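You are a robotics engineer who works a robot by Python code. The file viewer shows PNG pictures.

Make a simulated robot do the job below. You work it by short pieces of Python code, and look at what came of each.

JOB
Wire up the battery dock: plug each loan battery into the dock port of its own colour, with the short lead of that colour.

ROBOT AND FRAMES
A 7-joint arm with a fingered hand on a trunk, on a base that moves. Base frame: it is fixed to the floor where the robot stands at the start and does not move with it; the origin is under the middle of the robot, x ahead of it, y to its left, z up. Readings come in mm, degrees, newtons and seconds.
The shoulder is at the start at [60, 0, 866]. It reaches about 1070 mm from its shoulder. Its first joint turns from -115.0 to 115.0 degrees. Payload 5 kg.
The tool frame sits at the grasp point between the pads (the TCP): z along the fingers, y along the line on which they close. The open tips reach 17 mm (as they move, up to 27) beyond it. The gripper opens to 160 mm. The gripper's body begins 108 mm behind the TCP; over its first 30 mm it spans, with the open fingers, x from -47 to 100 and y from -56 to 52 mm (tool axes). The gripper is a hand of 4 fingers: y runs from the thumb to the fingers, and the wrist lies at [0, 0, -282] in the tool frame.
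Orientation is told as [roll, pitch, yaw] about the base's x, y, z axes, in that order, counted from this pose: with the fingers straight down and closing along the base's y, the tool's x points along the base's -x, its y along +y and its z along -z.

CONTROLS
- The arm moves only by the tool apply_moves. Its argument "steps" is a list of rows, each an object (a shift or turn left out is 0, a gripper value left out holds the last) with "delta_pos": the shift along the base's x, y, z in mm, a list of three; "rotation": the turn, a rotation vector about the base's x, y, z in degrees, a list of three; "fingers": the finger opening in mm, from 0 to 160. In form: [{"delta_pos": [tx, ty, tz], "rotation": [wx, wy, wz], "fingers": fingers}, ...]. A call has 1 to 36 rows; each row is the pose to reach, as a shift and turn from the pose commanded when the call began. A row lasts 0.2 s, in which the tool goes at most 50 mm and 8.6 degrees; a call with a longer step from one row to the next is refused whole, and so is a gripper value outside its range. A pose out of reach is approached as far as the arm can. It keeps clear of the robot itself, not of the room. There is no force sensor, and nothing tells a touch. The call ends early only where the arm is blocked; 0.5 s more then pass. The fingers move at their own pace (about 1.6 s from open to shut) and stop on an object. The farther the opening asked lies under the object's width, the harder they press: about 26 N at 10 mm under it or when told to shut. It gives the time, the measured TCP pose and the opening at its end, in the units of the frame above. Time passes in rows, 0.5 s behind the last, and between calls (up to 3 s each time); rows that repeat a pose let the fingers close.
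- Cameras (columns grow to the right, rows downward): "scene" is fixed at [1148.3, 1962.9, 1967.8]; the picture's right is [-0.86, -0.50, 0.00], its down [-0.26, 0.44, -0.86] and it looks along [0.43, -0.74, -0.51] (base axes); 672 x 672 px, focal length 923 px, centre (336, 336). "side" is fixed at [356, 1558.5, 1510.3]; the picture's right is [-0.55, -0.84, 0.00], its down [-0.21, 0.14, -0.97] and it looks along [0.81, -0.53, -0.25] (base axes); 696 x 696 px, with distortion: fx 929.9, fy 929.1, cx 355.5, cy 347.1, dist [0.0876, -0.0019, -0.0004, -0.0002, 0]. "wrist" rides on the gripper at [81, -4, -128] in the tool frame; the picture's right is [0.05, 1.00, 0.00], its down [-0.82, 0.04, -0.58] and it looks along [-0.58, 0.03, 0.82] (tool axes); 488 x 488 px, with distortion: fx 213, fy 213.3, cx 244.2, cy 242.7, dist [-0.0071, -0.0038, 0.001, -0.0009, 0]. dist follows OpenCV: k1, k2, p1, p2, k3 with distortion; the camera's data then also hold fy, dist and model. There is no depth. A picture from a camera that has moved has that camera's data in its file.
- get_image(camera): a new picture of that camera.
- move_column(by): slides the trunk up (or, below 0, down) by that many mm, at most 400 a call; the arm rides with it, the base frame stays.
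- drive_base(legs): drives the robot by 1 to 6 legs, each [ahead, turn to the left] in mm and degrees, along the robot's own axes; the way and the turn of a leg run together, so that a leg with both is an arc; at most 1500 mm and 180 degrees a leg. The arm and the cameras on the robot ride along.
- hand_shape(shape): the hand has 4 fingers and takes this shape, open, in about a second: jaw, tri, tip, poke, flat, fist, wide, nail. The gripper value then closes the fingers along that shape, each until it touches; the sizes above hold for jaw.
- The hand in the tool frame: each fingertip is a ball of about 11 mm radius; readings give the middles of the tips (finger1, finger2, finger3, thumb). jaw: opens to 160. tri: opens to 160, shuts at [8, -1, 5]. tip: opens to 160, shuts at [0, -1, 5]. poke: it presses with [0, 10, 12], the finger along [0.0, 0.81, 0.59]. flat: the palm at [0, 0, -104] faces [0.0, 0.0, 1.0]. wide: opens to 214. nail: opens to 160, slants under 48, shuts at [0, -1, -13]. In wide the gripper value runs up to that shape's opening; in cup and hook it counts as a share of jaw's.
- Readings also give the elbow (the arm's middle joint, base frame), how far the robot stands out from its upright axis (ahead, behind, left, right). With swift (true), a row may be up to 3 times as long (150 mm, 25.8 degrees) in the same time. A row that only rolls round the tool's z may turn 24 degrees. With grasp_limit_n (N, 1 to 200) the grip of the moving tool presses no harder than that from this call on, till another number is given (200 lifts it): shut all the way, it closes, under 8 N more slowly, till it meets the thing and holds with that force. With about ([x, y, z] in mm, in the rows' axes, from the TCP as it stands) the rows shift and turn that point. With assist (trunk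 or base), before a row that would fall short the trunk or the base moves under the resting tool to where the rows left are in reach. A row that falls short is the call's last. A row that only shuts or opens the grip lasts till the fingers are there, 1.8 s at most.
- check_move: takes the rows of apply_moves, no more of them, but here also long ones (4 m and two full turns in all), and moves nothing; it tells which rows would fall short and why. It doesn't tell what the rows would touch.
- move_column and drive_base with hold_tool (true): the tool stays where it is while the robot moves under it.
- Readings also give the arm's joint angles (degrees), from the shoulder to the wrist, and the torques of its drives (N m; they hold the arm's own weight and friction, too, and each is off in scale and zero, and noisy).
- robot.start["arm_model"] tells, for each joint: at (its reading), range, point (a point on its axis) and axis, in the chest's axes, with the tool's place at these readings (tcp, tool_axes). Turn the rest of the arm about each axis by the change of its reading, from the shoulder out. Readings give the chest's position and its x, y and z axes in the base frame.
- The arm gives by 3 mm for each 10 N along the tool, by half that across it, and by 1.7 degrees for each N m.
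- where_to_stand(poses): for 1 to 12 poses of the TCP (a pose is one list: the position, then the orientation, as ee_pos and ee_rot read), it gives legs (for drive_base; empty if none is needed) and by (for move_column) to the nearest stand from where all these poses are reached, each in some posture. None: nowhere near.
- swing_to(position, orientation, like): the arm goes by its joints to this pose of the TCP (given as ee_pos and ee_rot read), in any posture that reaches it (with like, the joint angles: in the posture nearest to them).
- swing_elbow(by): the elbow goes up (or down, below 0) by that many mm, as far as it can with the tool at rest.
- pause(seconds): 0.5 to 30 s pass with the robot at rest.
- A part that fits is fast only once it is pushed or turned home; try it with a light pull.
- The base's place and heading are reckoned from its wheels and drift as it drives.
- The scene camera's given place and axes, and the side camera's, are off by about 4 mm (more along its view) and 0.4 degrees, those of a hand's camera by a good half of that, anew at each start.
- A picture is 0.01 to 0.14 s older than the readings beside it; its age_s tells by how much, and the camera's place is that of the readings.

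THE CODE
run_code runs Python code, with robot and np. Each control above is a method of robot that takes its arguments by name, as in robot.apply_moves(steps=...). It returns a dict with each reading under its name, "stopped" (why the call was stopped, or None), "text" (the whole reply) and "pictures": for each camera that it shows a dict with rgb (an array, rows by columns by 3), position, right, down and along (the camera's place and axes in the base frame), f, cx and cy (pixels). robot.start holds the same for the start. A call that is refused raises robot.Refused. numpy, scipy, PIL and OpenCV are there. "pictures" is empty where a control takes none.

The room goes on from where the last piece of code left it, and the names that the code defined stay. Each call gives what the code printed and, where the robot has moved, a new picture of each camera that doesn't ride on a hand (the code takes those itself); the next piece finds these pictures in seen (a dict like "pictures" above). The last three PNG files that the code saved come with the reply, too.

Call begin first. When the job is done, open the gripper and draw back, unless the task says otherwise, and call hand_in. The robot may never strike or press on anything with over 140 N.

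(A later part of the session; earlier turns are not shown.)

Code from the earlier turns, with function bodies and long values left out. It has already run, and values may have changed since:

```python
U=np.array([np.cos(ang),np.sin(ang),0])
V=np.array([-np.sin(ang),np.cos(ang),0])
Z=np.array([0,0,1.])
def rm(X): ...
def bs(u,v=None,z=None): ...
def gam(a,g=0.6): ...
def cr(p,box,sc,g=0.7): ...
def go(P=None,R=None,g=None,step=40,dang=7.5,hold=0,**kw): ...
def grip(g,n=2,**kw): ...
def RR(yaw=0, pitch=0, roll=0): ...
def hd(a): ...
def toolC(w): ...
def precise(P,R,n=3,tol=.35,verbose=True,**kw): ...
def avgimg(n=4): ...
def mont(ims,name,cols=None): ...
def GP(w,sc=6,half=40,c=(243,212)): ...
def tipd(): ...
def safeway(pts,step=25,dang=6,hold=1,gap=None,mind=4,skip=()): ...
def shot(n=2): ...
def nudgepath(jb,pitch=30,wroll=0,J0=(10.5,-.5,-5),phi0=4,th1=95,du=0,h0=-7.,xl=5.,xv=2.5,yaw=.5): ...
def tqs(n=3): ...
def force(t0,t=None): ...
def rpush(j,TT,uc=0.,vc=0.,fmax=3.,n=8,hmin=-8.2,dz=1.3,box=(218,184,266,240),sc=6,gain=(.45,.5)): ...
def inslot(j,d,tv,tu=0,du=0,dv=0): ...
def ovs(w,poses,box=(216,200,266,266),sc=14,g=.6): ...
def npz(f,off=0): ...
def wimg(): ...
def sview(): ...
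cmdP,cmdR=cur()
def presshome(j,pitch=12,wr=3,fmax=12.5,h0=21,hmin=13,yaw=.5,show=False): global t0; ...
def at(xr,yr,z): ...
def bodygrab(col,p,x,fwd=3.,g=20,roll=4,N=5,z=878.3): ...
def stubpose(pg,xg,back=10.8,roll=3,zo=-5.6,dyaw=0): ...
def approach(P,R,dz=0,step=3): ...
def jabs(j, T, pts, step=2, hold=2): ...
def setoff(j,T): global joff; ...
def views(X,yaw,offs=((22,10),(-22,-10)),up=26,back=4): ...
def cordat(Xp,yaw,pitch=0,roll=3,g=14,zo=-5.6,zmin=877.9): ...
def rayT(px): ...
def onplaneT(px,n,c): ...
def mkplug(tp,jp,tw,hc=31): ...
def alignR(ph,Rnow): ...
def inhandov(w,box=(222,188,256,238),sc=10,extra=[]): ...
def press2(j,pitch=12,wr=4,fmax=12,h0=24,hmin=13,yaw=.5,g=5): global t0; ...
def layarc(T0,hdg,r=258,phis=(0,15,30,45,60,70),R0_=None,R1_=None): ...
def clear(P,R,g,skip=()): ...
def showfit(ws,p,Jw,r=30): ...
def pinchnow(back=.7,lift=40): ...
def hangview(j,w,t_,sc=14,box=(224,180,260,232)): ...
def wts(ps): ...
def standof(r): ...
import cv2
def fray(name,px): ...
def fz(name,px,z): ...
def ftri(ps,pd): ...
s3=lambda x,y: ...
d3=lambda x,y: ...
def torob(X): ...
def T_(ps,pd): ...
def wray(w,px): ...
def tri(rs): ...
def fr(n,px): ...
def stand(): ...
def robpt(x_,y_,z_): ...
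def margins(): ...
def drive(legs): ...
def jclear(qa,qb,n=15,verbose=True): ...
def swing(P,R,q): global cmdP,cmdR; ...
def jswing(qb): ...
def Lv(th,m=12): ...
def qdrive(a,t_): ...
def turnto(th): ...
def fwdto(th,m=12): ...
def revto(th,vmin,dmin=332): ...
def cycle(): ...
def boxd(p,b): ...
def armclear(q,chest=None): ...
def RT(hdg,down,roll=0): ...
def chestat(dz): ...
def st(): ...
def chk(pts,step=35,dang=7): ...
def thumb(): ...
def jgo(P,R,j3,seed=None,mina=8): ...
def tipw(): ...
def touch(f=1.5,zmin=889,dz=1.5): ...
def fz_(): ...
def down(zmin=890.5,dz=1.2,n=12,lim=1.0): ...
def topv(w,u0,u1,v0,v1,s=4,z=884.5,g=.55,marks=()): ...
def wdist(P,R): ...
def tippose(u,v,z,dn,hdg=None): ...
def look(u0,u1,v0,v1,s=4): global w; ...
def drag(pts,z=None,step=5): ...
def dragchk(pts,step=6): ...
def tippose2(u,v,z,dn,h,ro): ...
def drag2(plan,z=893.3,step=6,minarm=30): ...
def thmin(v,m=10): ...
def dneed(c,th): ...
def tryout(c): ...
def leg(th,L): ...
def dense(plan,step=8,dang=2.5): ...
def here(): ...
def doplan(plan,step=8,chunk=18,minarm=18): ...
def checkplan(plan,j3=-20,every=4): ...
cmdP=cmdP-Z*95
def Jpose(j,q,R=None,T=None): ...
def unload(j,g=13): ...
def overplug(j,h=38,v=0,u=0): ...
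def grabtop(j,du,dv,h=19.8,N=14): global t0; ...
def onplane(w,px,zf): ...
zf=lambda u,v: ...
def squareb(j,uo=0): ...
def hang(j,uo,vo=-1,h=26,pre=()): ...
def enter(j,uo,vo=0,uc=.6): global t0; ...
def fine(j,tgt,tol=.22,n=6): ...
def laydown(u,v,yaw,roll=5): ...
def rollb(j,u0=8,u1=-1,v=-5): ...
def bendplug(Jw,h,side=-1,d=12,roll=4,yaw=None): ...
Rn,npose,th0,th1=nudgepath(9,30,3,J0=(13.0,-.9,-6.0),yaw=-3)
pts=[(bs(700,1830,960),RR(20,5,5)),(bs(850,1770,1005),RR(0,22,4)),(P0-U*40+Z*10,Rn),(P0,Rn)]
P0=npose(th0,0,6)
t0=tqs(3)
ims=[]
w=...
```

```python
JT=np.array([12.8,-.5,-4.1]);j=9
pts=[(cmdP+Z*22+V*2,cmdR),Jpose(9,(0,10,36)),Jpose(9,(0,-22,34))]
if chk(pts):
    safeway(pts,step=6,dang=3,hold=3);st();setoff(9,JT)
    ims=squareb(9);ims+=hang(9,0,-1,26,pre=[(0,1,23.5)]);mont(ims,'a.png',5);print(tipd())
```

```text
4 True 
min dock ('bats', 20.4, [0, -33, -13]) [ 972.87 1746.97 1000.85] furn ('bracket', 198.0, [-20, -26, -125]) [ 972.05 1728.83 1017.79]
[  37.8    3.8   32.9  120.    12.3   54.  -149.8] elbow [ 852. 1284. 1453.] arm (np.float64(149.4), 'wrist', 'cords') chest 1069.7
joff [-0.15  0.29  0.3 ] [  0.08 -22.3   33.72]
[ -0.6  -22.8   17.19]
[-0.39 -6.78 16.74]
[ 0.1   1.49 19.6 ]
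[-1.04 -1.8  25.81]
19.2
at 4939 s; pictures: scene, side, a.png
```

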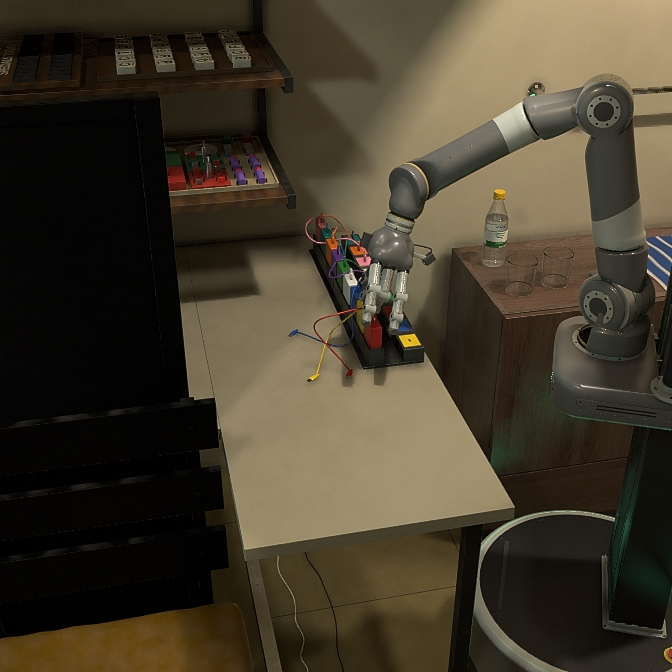

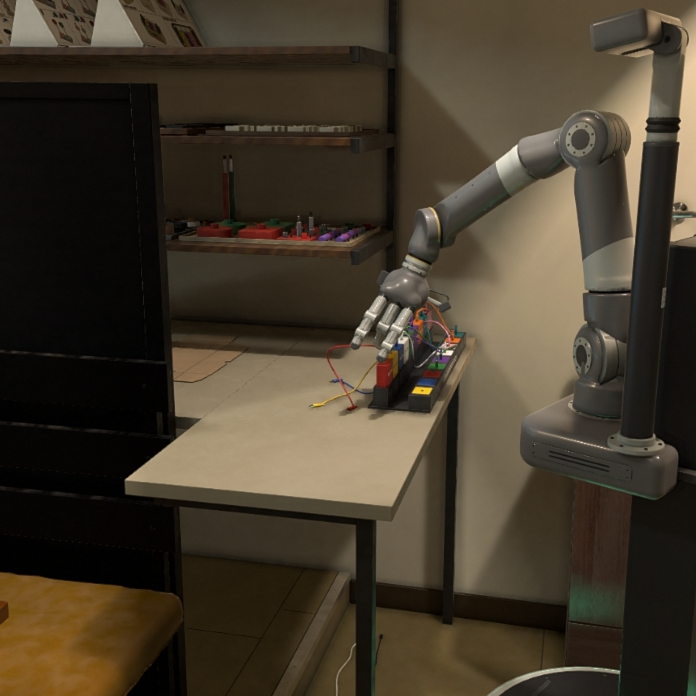

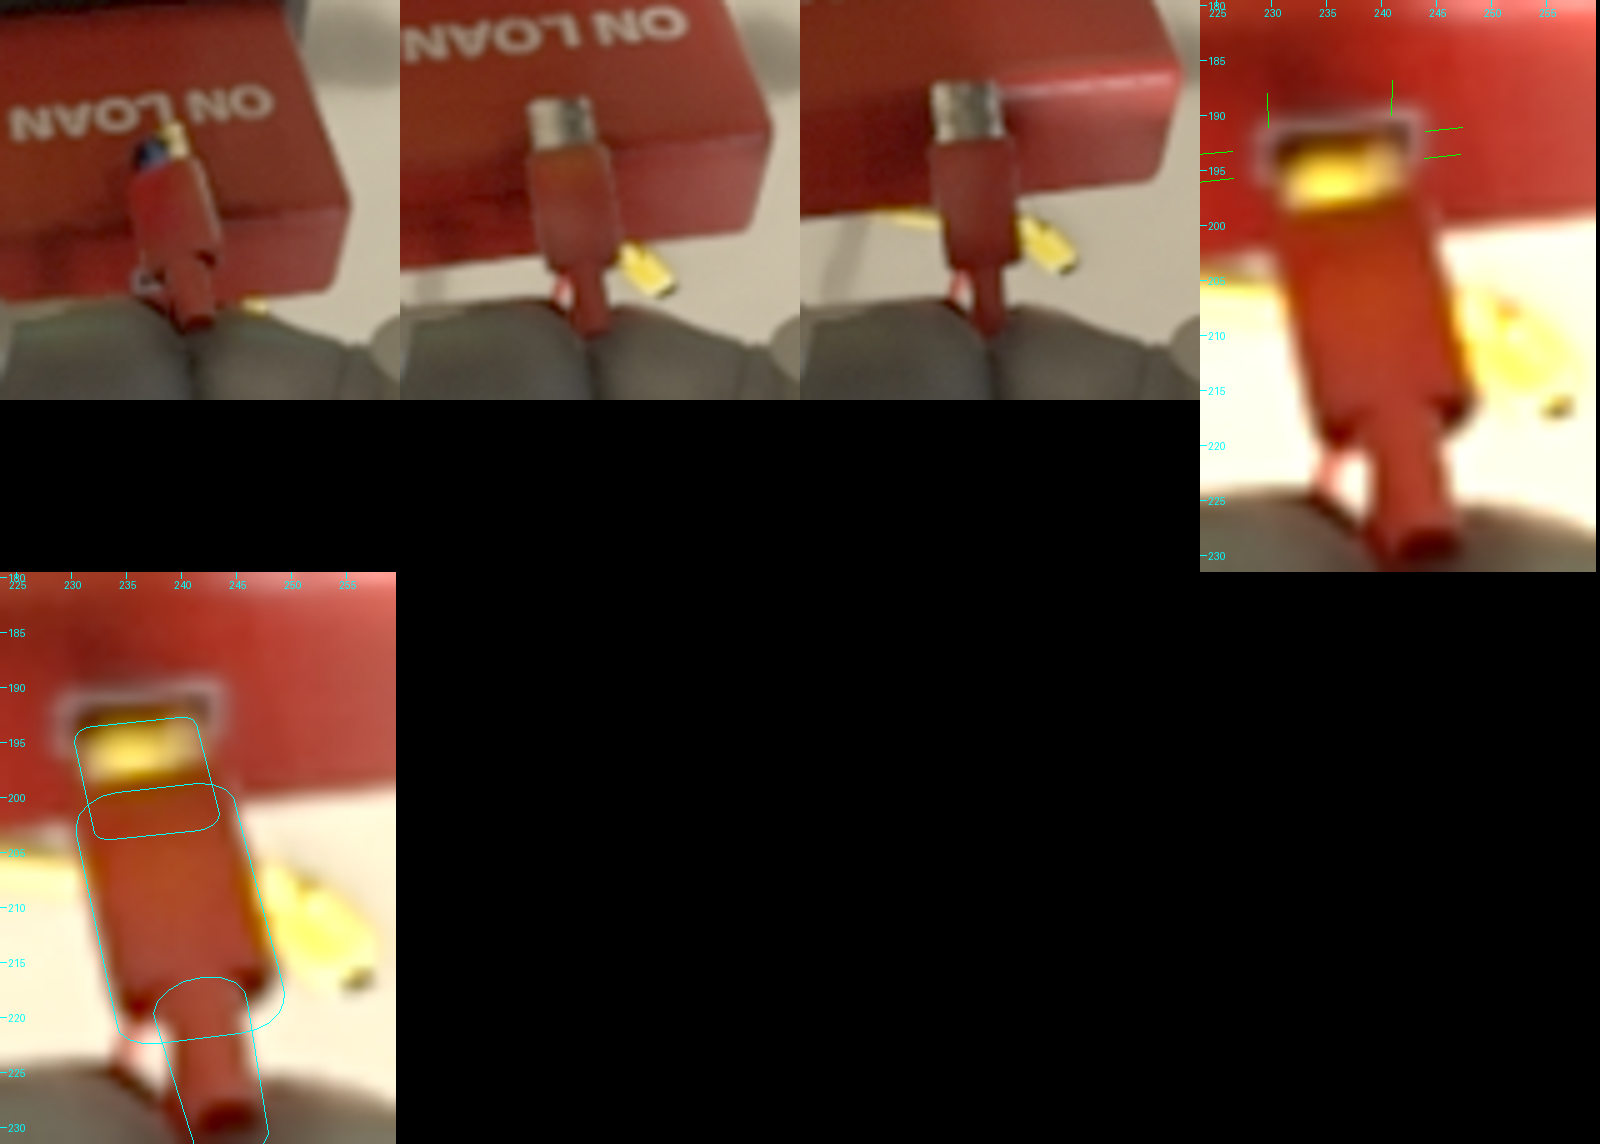

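```python
enter(9,-.3,-.7,uc=-.6)
```

```text
[-1.35 -1.81 21.8 ]
[-1.13 -0.93 20.77]
[-1.04  0.12 19.04] [-0.15 -0.17  0.03] 19.2
[-0.94 -0.03 18.4 ] [-0.05 -0.18 -0.13] 19.2
[-0.79 -0.14 17.37] [-0.15 -0.27 -0.9 ] 19.2
[-0.77 -0.44 16.14] [-0.01 -0.52 -2.27] 20.0
at 4947 s; pictures: scene, side, a.png
```

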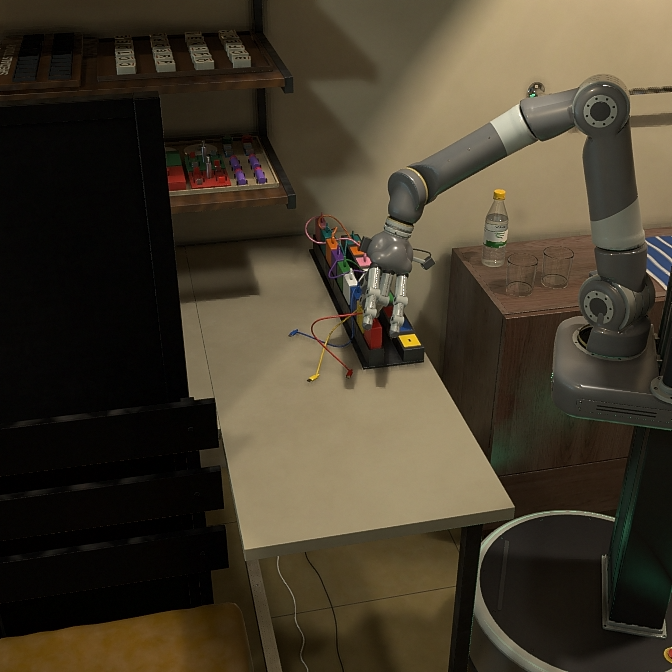

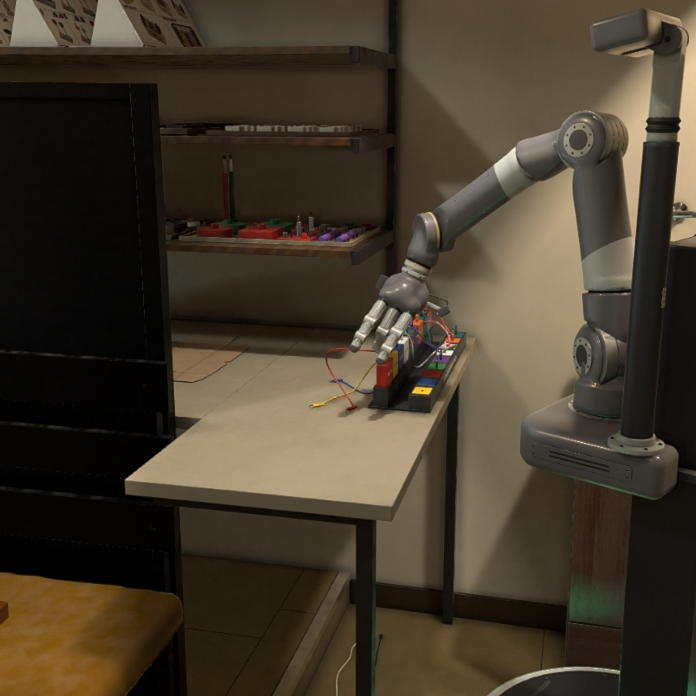

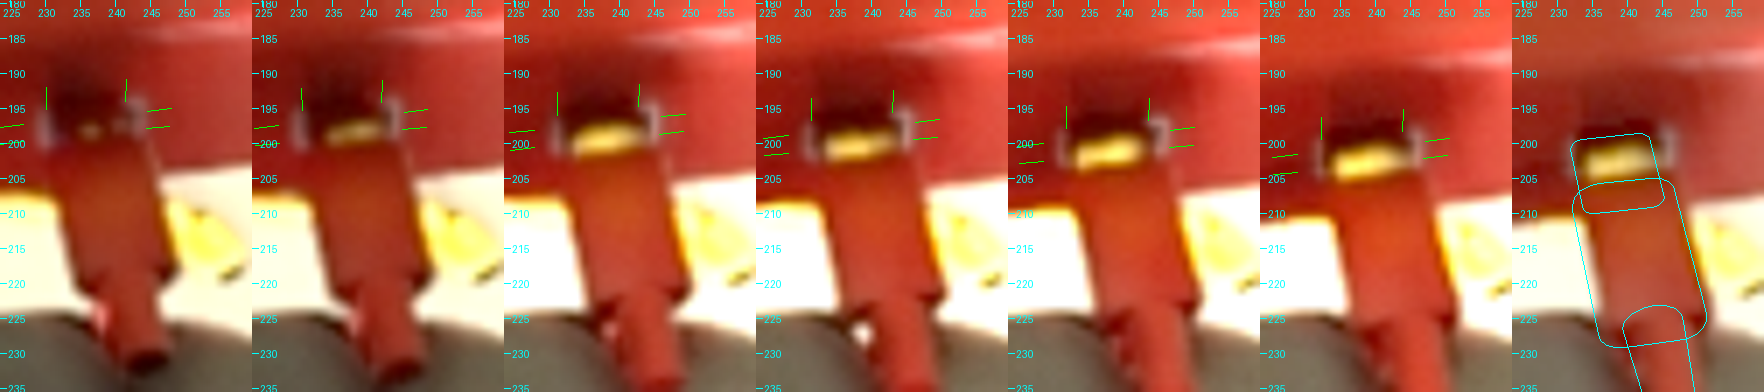

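```python
ims=rpush(9,JT,-.7,0,fmax=8,hmin=10.3,n=7,box=(224,180,260,240),sc=7)
w=shot(3);ims.append(ovs(w,[inslot(9,2.3,0,0,du=-.7,dv=-.7)],box=(224,180,260,240),sc=7,g=.6));mont(ims,'a.png')
```

```text
[-0.87 -0.33 15.27] [ 0.34 -1.46 -2.9 ] 20.0
[-0.64 -0.58 14.37] [ 0.38 -0.72 -4.61] 20.0
[ 0.03 -0.79 13.33] [ 1.07 -0.46 -5.15] 20.0
[-0.42 -0.88 12.63] [-0.12 -0.92 -5.54] 20.6
[-0.6   0.25 10.92] [-0.07 -1.4  -6.41] 20.6
[-0.37  0.39 10.35] [ 0.72 -2.9  -6.55] 20.3
[-0.12  0.43  9.25] [ 1.22 -3.27 -7.7 ] 20.3
at 4951 s; pictures: scene, side, a.png
```

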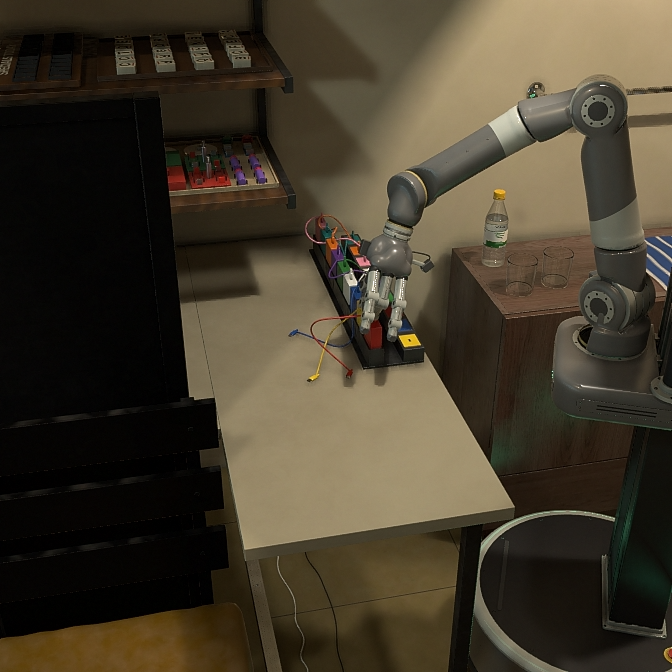

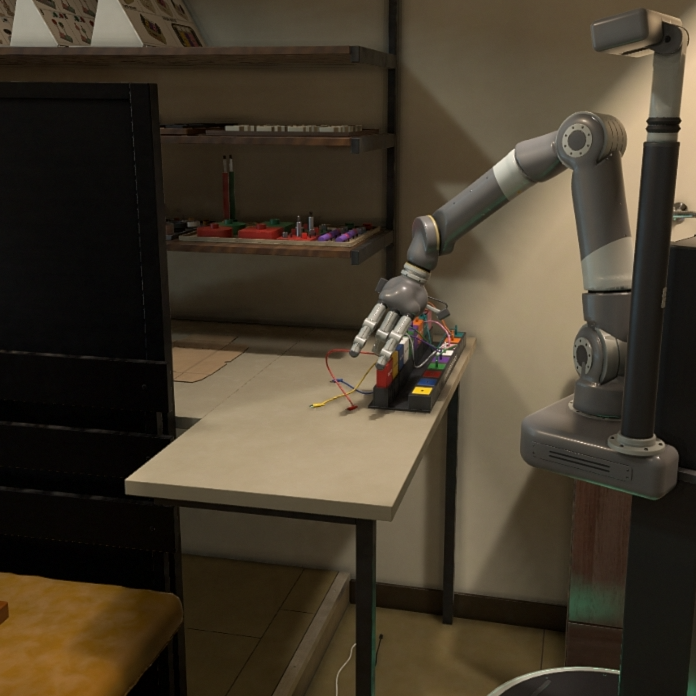

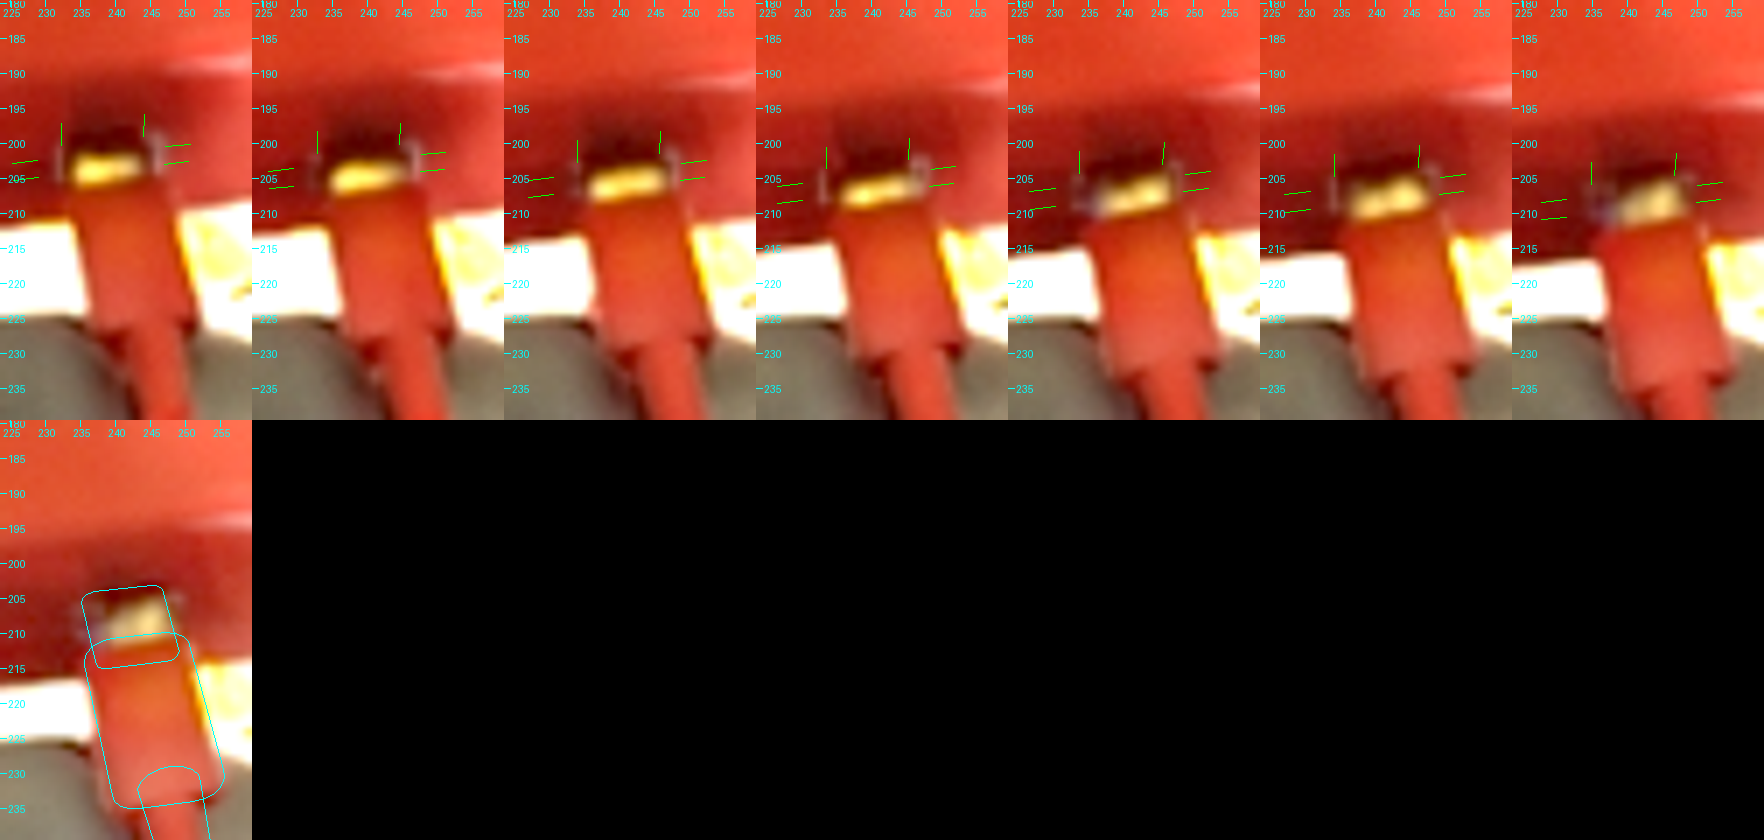

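```python
w=unload(9);i0=ovs(w,[inslot(9,2.3,0,0,du=-.7,dv=-.7)],box=(210,170,270,240),sc=9,g=.6)
w=overplug(9,36,-1);mont([i0,ovs(w,[inslot(9,2.3,0,0,du=-.7,dv=-.7)],box=(214,170,274,240),sc=9,g=.6)],'a.png')
```

```text
left [-0.2   0.87 -2.53]
min dock ('plug10', 13.4, [0, -39, -13]) [ 971.82 1718.88 1010.59] furn ('bracket', 203.1, [-20, -26, -145]) [ 971.28 1709.46 1019.3 ]
at 4959 s; pictures: scene, side, a.png
```

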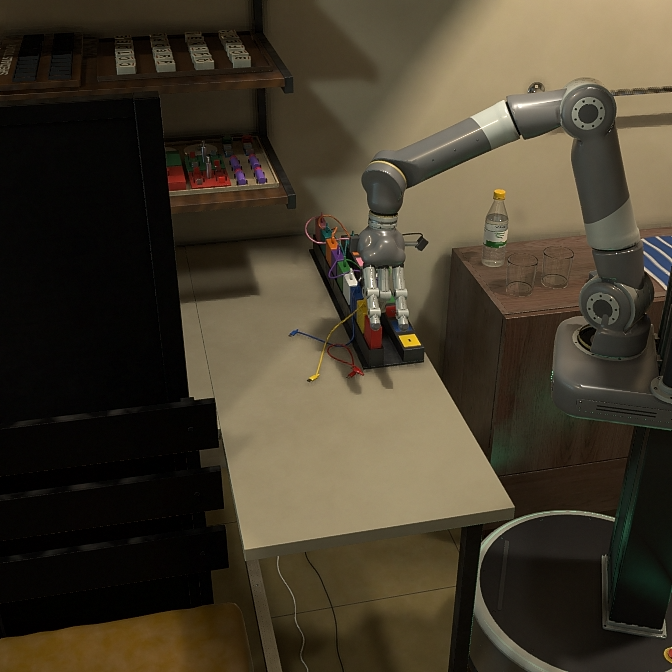

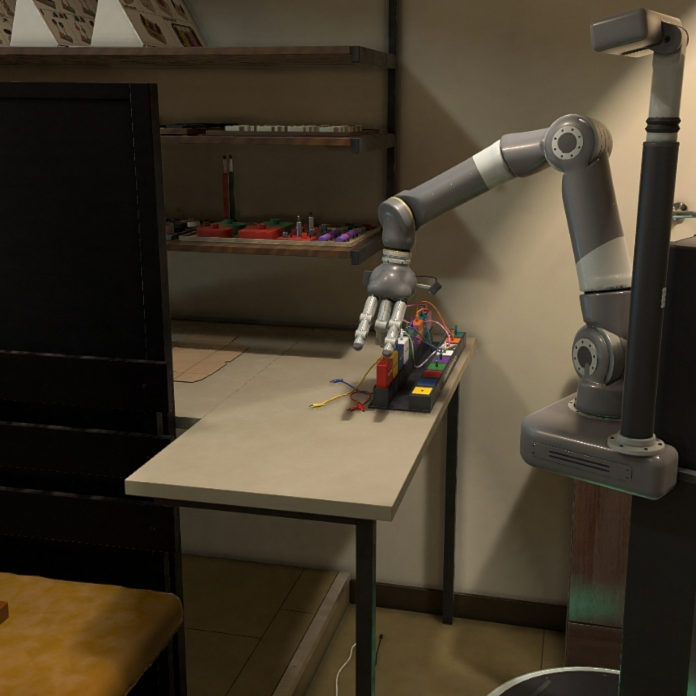

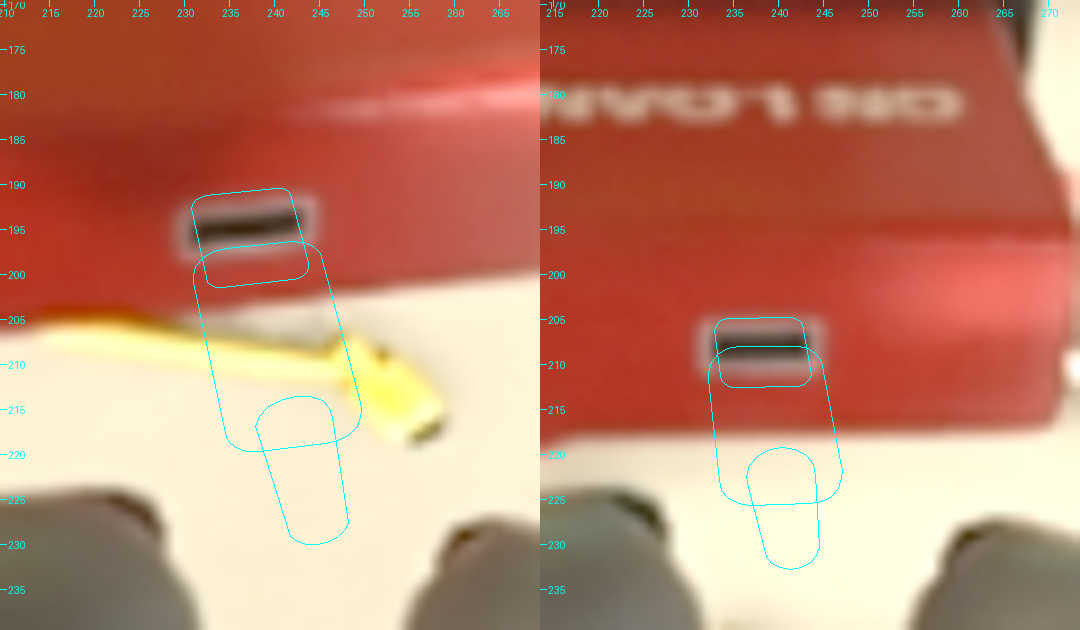

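```python
pts=[(cmdP+Z*25,cmdR),(bs(940,1800,1040),RR(0,-5,4))];print(chk(pts));safeway(pts,step=20,dang=5,hold=2);st()
w=shot(3);mont([topv(w,850,1100,1680,1900,s=4,g=.7),cv2.resize(gam(w['rgb'],.7),None,fx=2,fy=2)],'a.png')
```

```text
4 True 
True
min dock ('plug10', 29.7, [0, -39, -13]) [ 971.02 1704.75 1026.15] furn ('bracket', 192.8, [0, 0, -290]) [ 955.51 1752.38 1039.32]
[   9.2   29.8   30.1   79.8  -40.1   94.9 -122.8] elbow [ 922. 1434. 1389.] arm (np.float64(209.6), 'wrist', 'bracket') chest 1069.4
at 4961 s; pictures: scene, side, a.png
```

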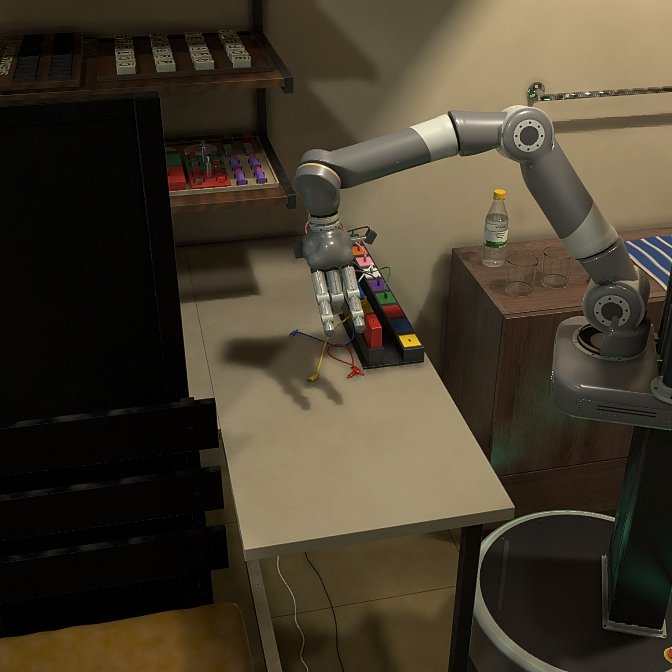

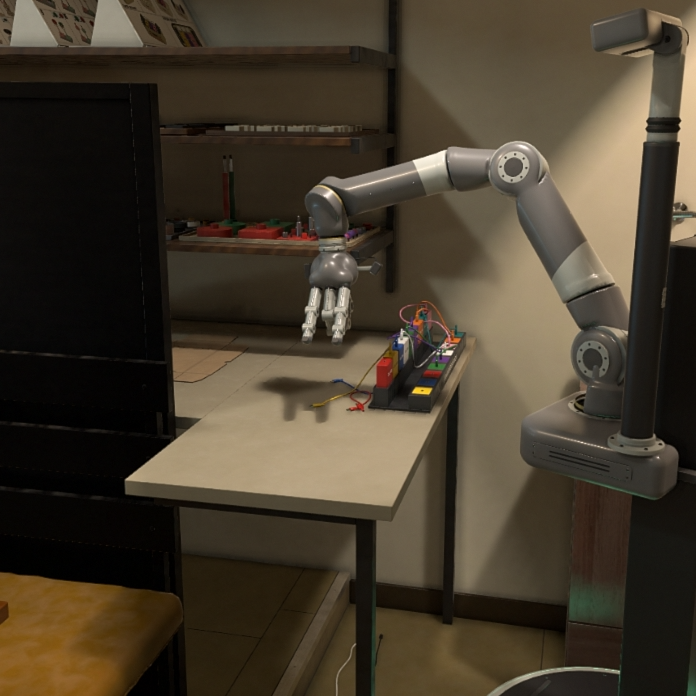

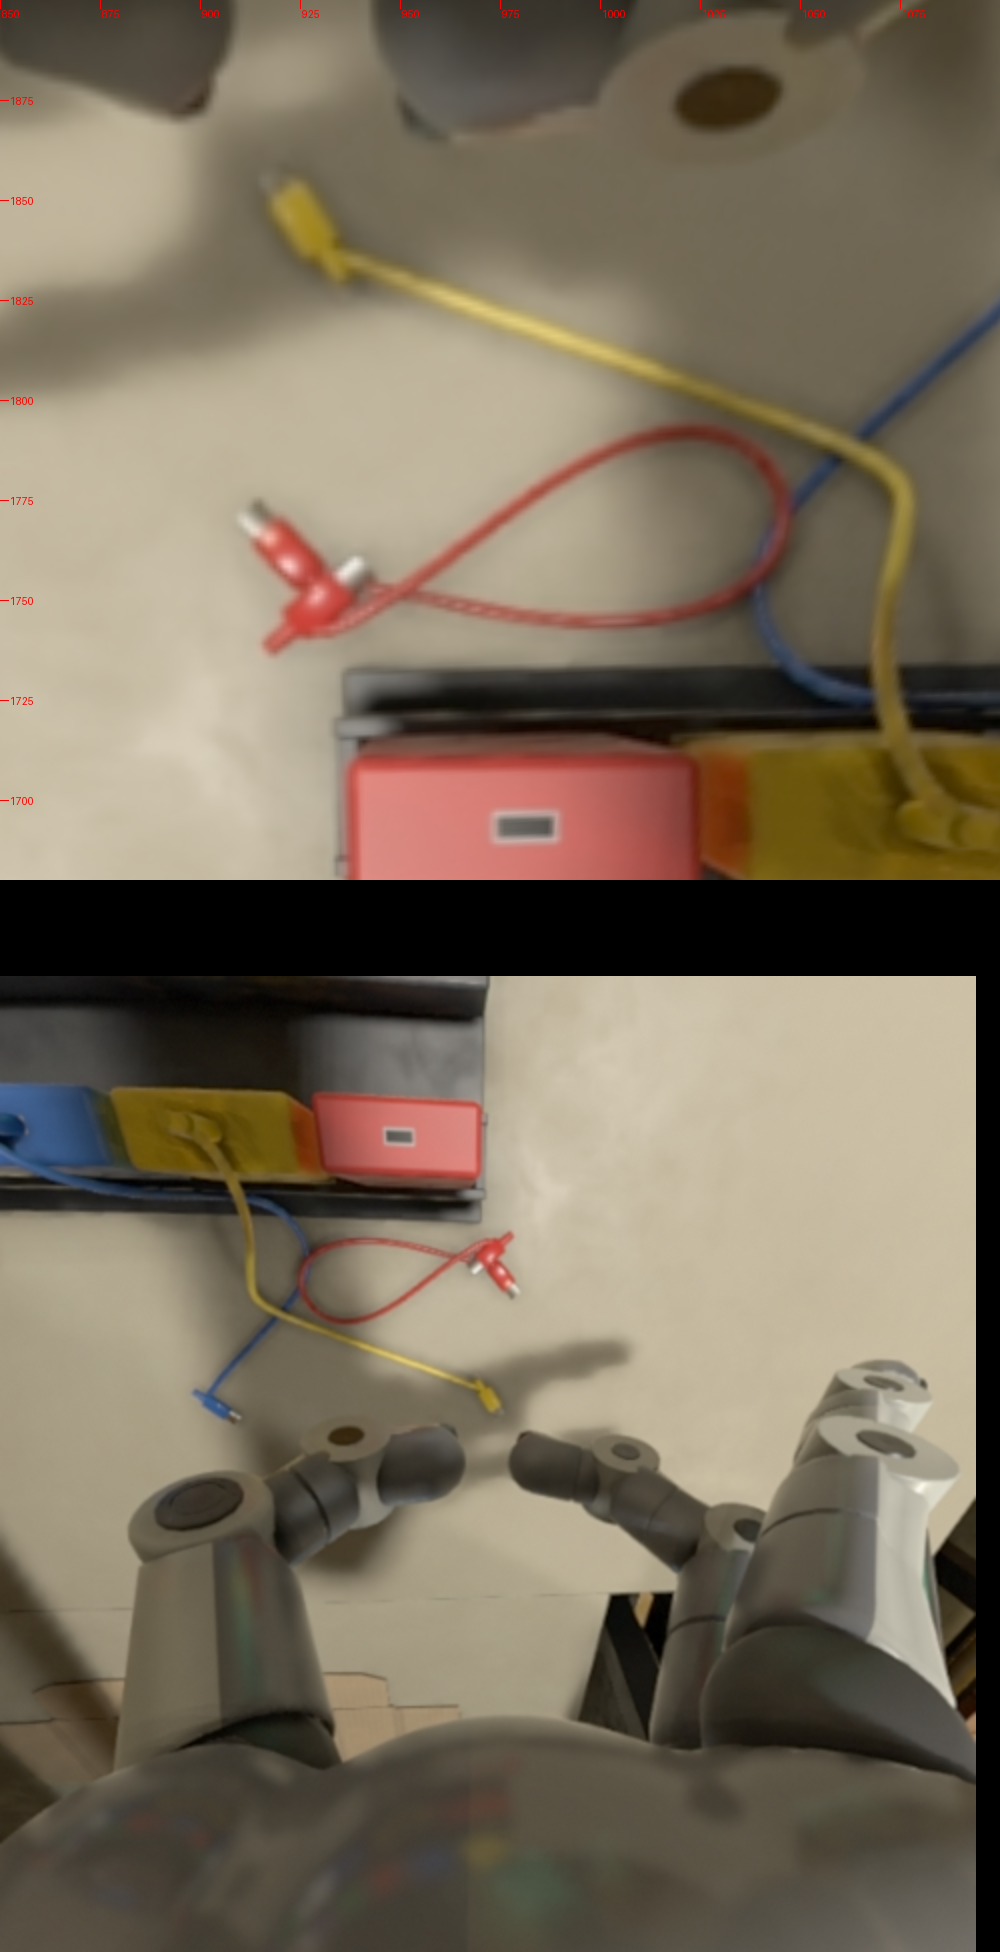

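```python
Ry=RR(43,-18,7)
pts=[(bs(915,1775,960),Ry),(bs(916,1767,904),Ry)];print(chk(pts))
safeway(pts,step=15,dang=5,hold=2,mind=6);st()
w=shot(4)
mont([GP(w,8,40,(243,225)),topv(w,890,960,1725,1795,s=9,z=886,g=.7),cv2.resize(gam(w['rgb'],.7),None,fx=1.3,fy=1.3)],'a.png')
```

```text
9 True 
True
min dock ('holder', 38.0, [0, 17, -12]) [ 916. 1767.  904.] furn ('panel', 188.1, [0, 0, -290]) [ 915. 1775.  960.]
[   3.2   41.4   32.7   86.   -56.5   93.9 -148.6] elbow [ 926. 1495. 1336.] arm (np.float64(105.1), 'wrist', 'bats') chest 1067.6
at 4964 s; pictures: scene, side, a.png
```

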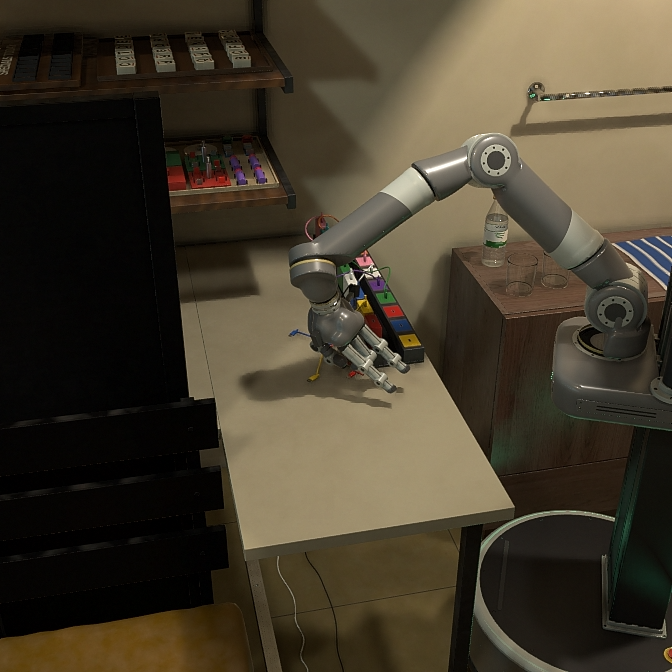

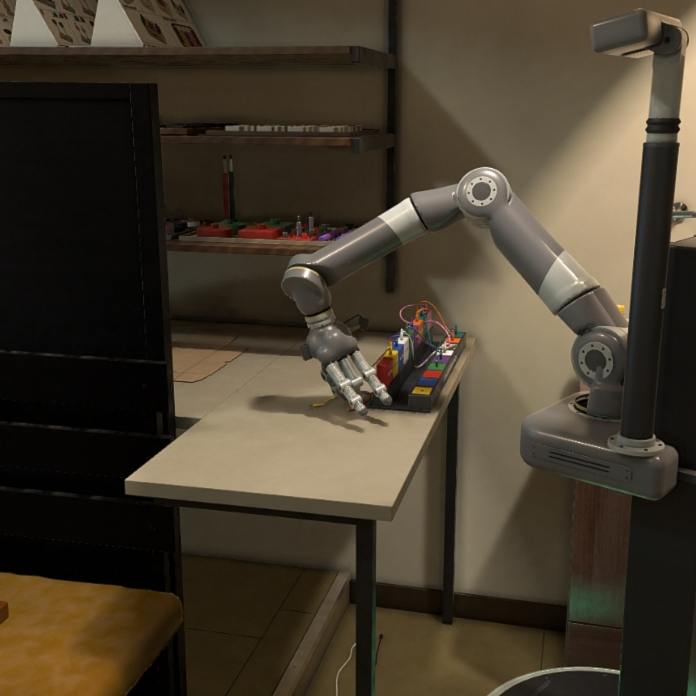

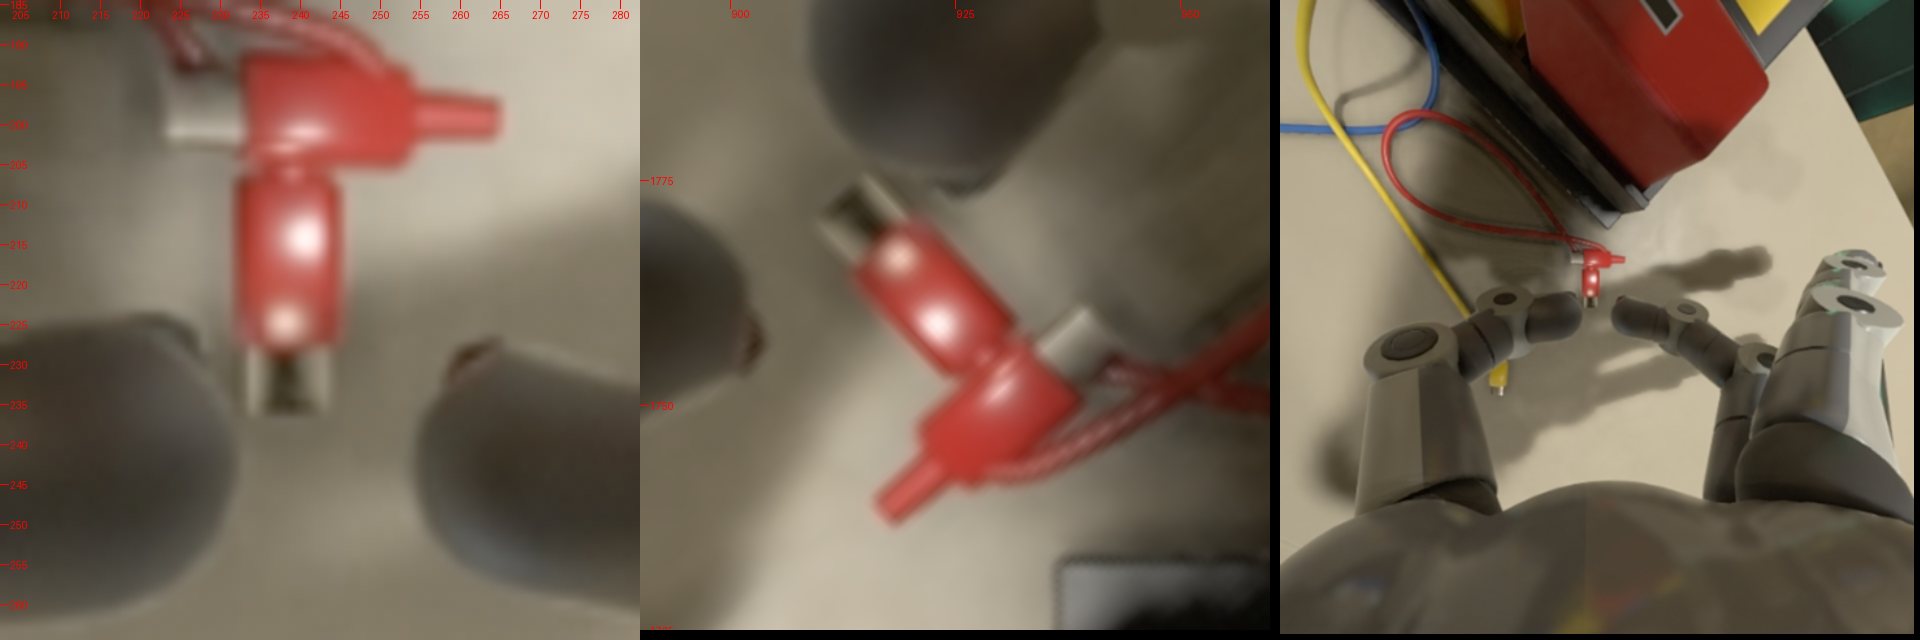

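```python
Xp=bs(920.6,1764,885.6)
w=cordat(Xp,43,pitch=-18,roll=7,g=19,zo=-4.8);ims=[GP(w,6,40,(243,232))]
grip(0,4,grasp_limit_n=4);print(tipd());ims.append(GP(wimg(),6,40,(243,232)))
go(cmdP+Z*3+hd(140)*12,step=3,hold=1);print(tipd());ims.append(GP(wimg(),6,40,(243,232)))
if tipd()>23:
    safeway([(bs(860,1775,888),RR(43,-16,7)),(bs(770,1770,888),RR(43,-14,7))],step=8,dang=3,hold=2);w=avgimg(2);ims.append(gam(w['rgb'],.7));print(tipd())
mont(ims,'a.png')
```

```text
min dock ('holder', 32.7, [0, 17, -12]) [ 919.54 1763.    897.69] furn ('panel', 198.4, [0, 0, -290]) [ 917.77 1765.    900.85]
min dock ('holder', 33.1, [0, 19, -12]) [ 919.54 1763.    894.94] furn ('panel', 200.9, [0, 0, -290]) [ 919.54 1763.    894.94]
[ 920.01 1762.19  882.75] pinch pt [-0.01 -1.31 -3.17] J [-226.9   140.18  -61.79]
27.799999999999997
27.799999999999997
min dock ('bats', 47.2, [88, -4, -137]) [ 904.46 1770.58  885.05] furn ('panel', 185.8, [0, 0, -290]) [ 860. 1775.  888.]
27.799999999999997
at 4976 s; pictures: scene, side, a.png
```

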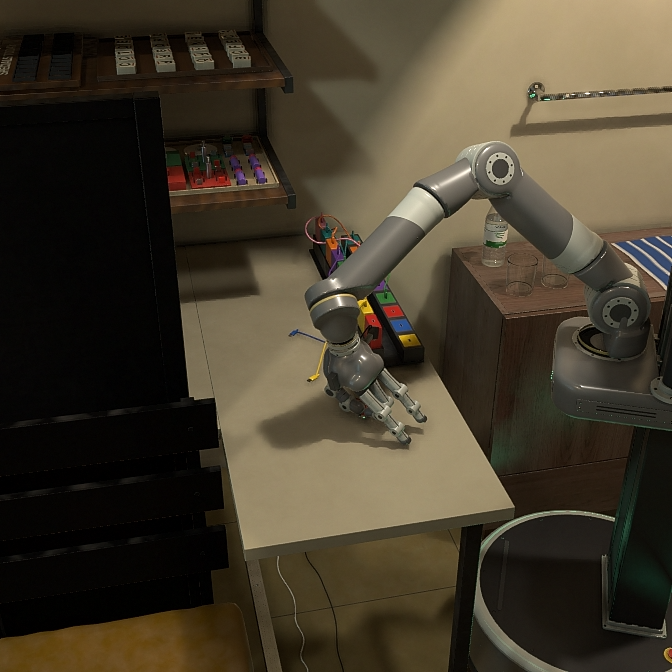

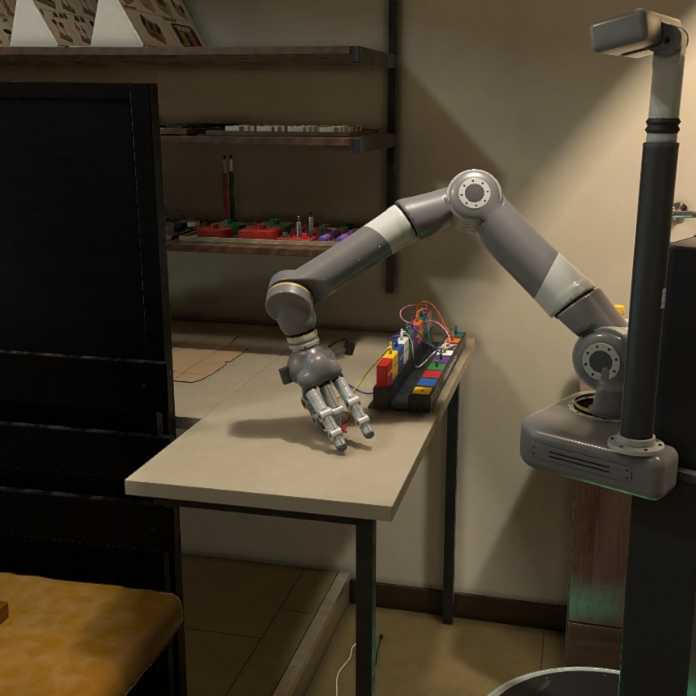

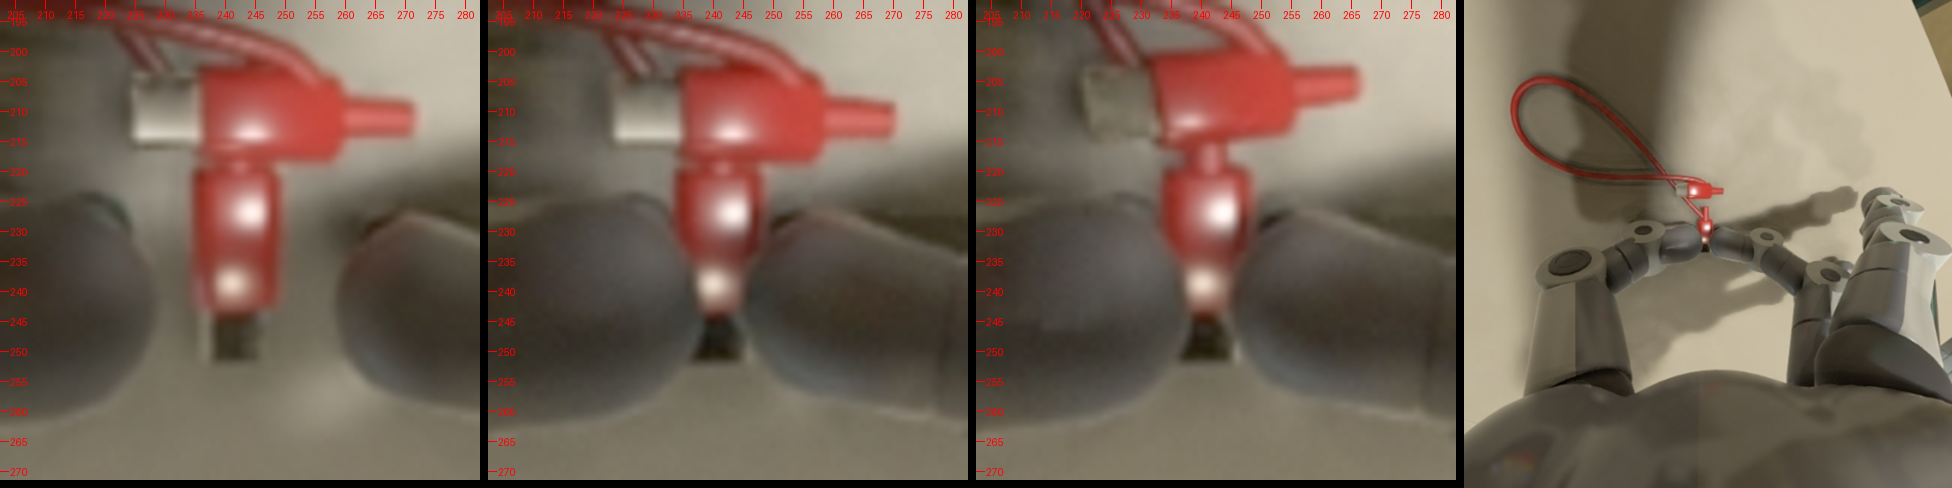

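```python
safeway([(bs(775,1765,940),RR(43,-14,7)),(bs(790,1765,1010),RR(43,-14,7))],step=8,dang=3,hold=3);w=avgimg(2);print(tipd())
mont([cv2.resize(gam(w['rgb'],.7),None,fx=2,fy=2)],'a.png')
```

```text
min dock ('bats', 117.8, [88, -4, -137]) [ 770.71 1769.29  895.43] furn ('panel', 197.7, [0, 0, -290]) [ 770.71 1769.29  895.43]
27.799999999999997
at 4981 s; pictures: scene, side, a.png
```

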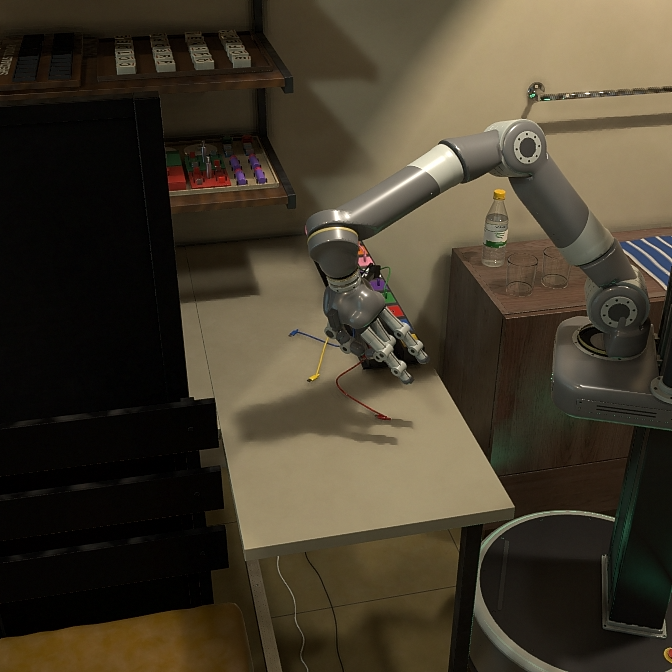

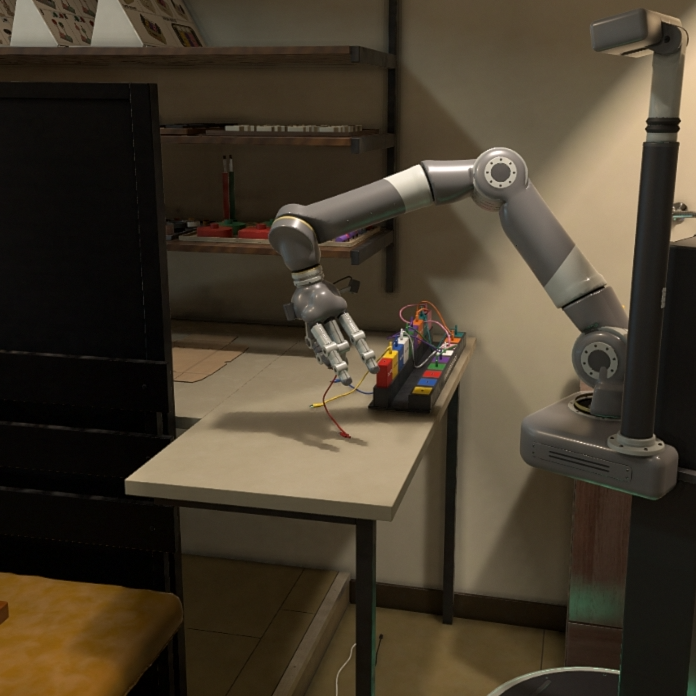

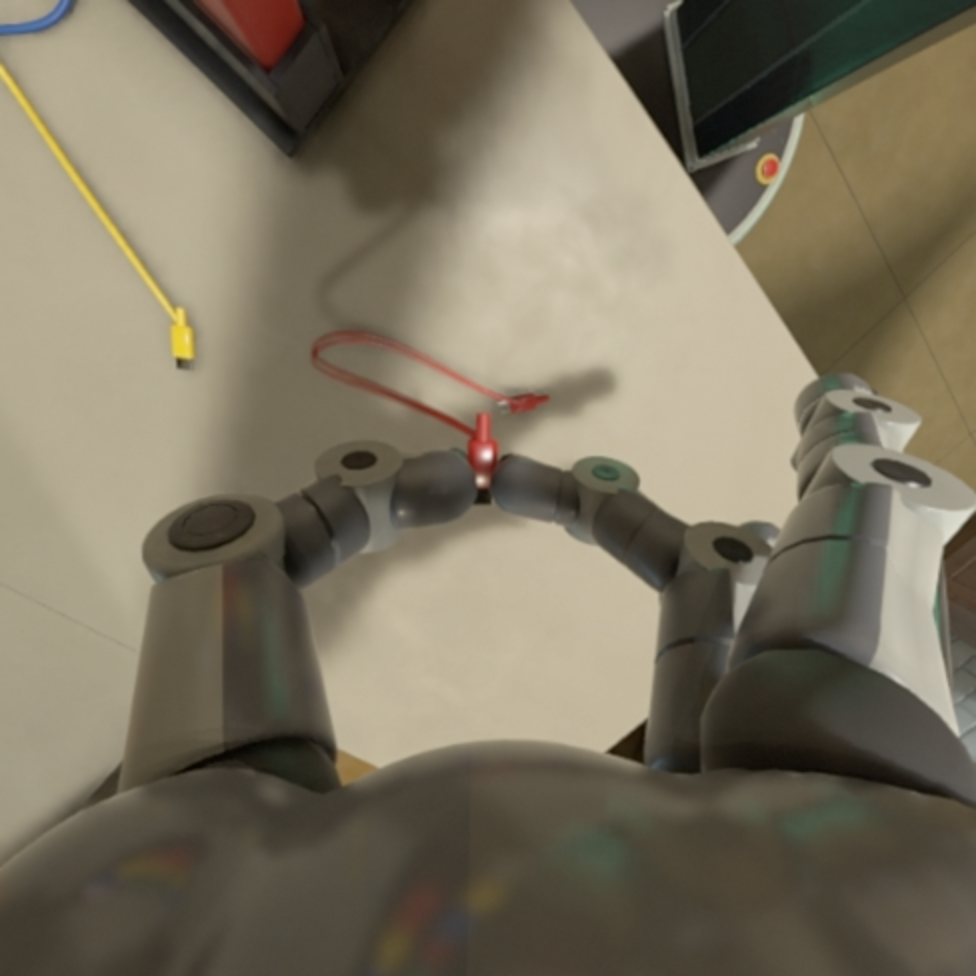

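```python
safeway([(bs(760,1800,960),RR(43,-14,7)),(bs(740,1822,905),RR(48,-14,7)),(bs(738,1824,883.5),RR(50,-15,7))],step=7,dang=3,hold=3)
grip(12,3,grasp_limit_n=200);grip(19,3);go(cmdP+Z*30,step=6,hold=1);grip(14,1)
pts=[(bs(760,1815,960),RR(-20,0,4)),(bs(770,1815,950),RR(-90,0,4))];print(chk(pts));safeway(pts,step=25,dang=8,hold=2);st()
w=avgimg(3);mont([topv(w,680,900,1680,1900,s=4.4,g=.7),cv2.resize(gam(w['rgb'],.7),None,fx=2,fy=2)],'a.png')
```

```text
min dock ('bats', 137.5, [0, -34, -13]) [ 787.  1768.5 1005. ] furn ('panel', 146.3, [0, 0, -290]) [ 738.  1824.   883.5]
22 True 
True
min dock ('bats', 123.7, [0, -62, -47]) [ 762.22 1815.    957.78] furn ('chair', 137.8, [-30, 124, -14]) [ 767.78 1815.    952.22]
[-14.7  26.3  19.5  96.3 -28.4  64.9  -5.1] elbow [ 837. 1444. 1400.] arm (np.float64(195.4), 'wrist', 'bats') chest 1069.9
at 4995 s; pictures: scene, side, a.png
```

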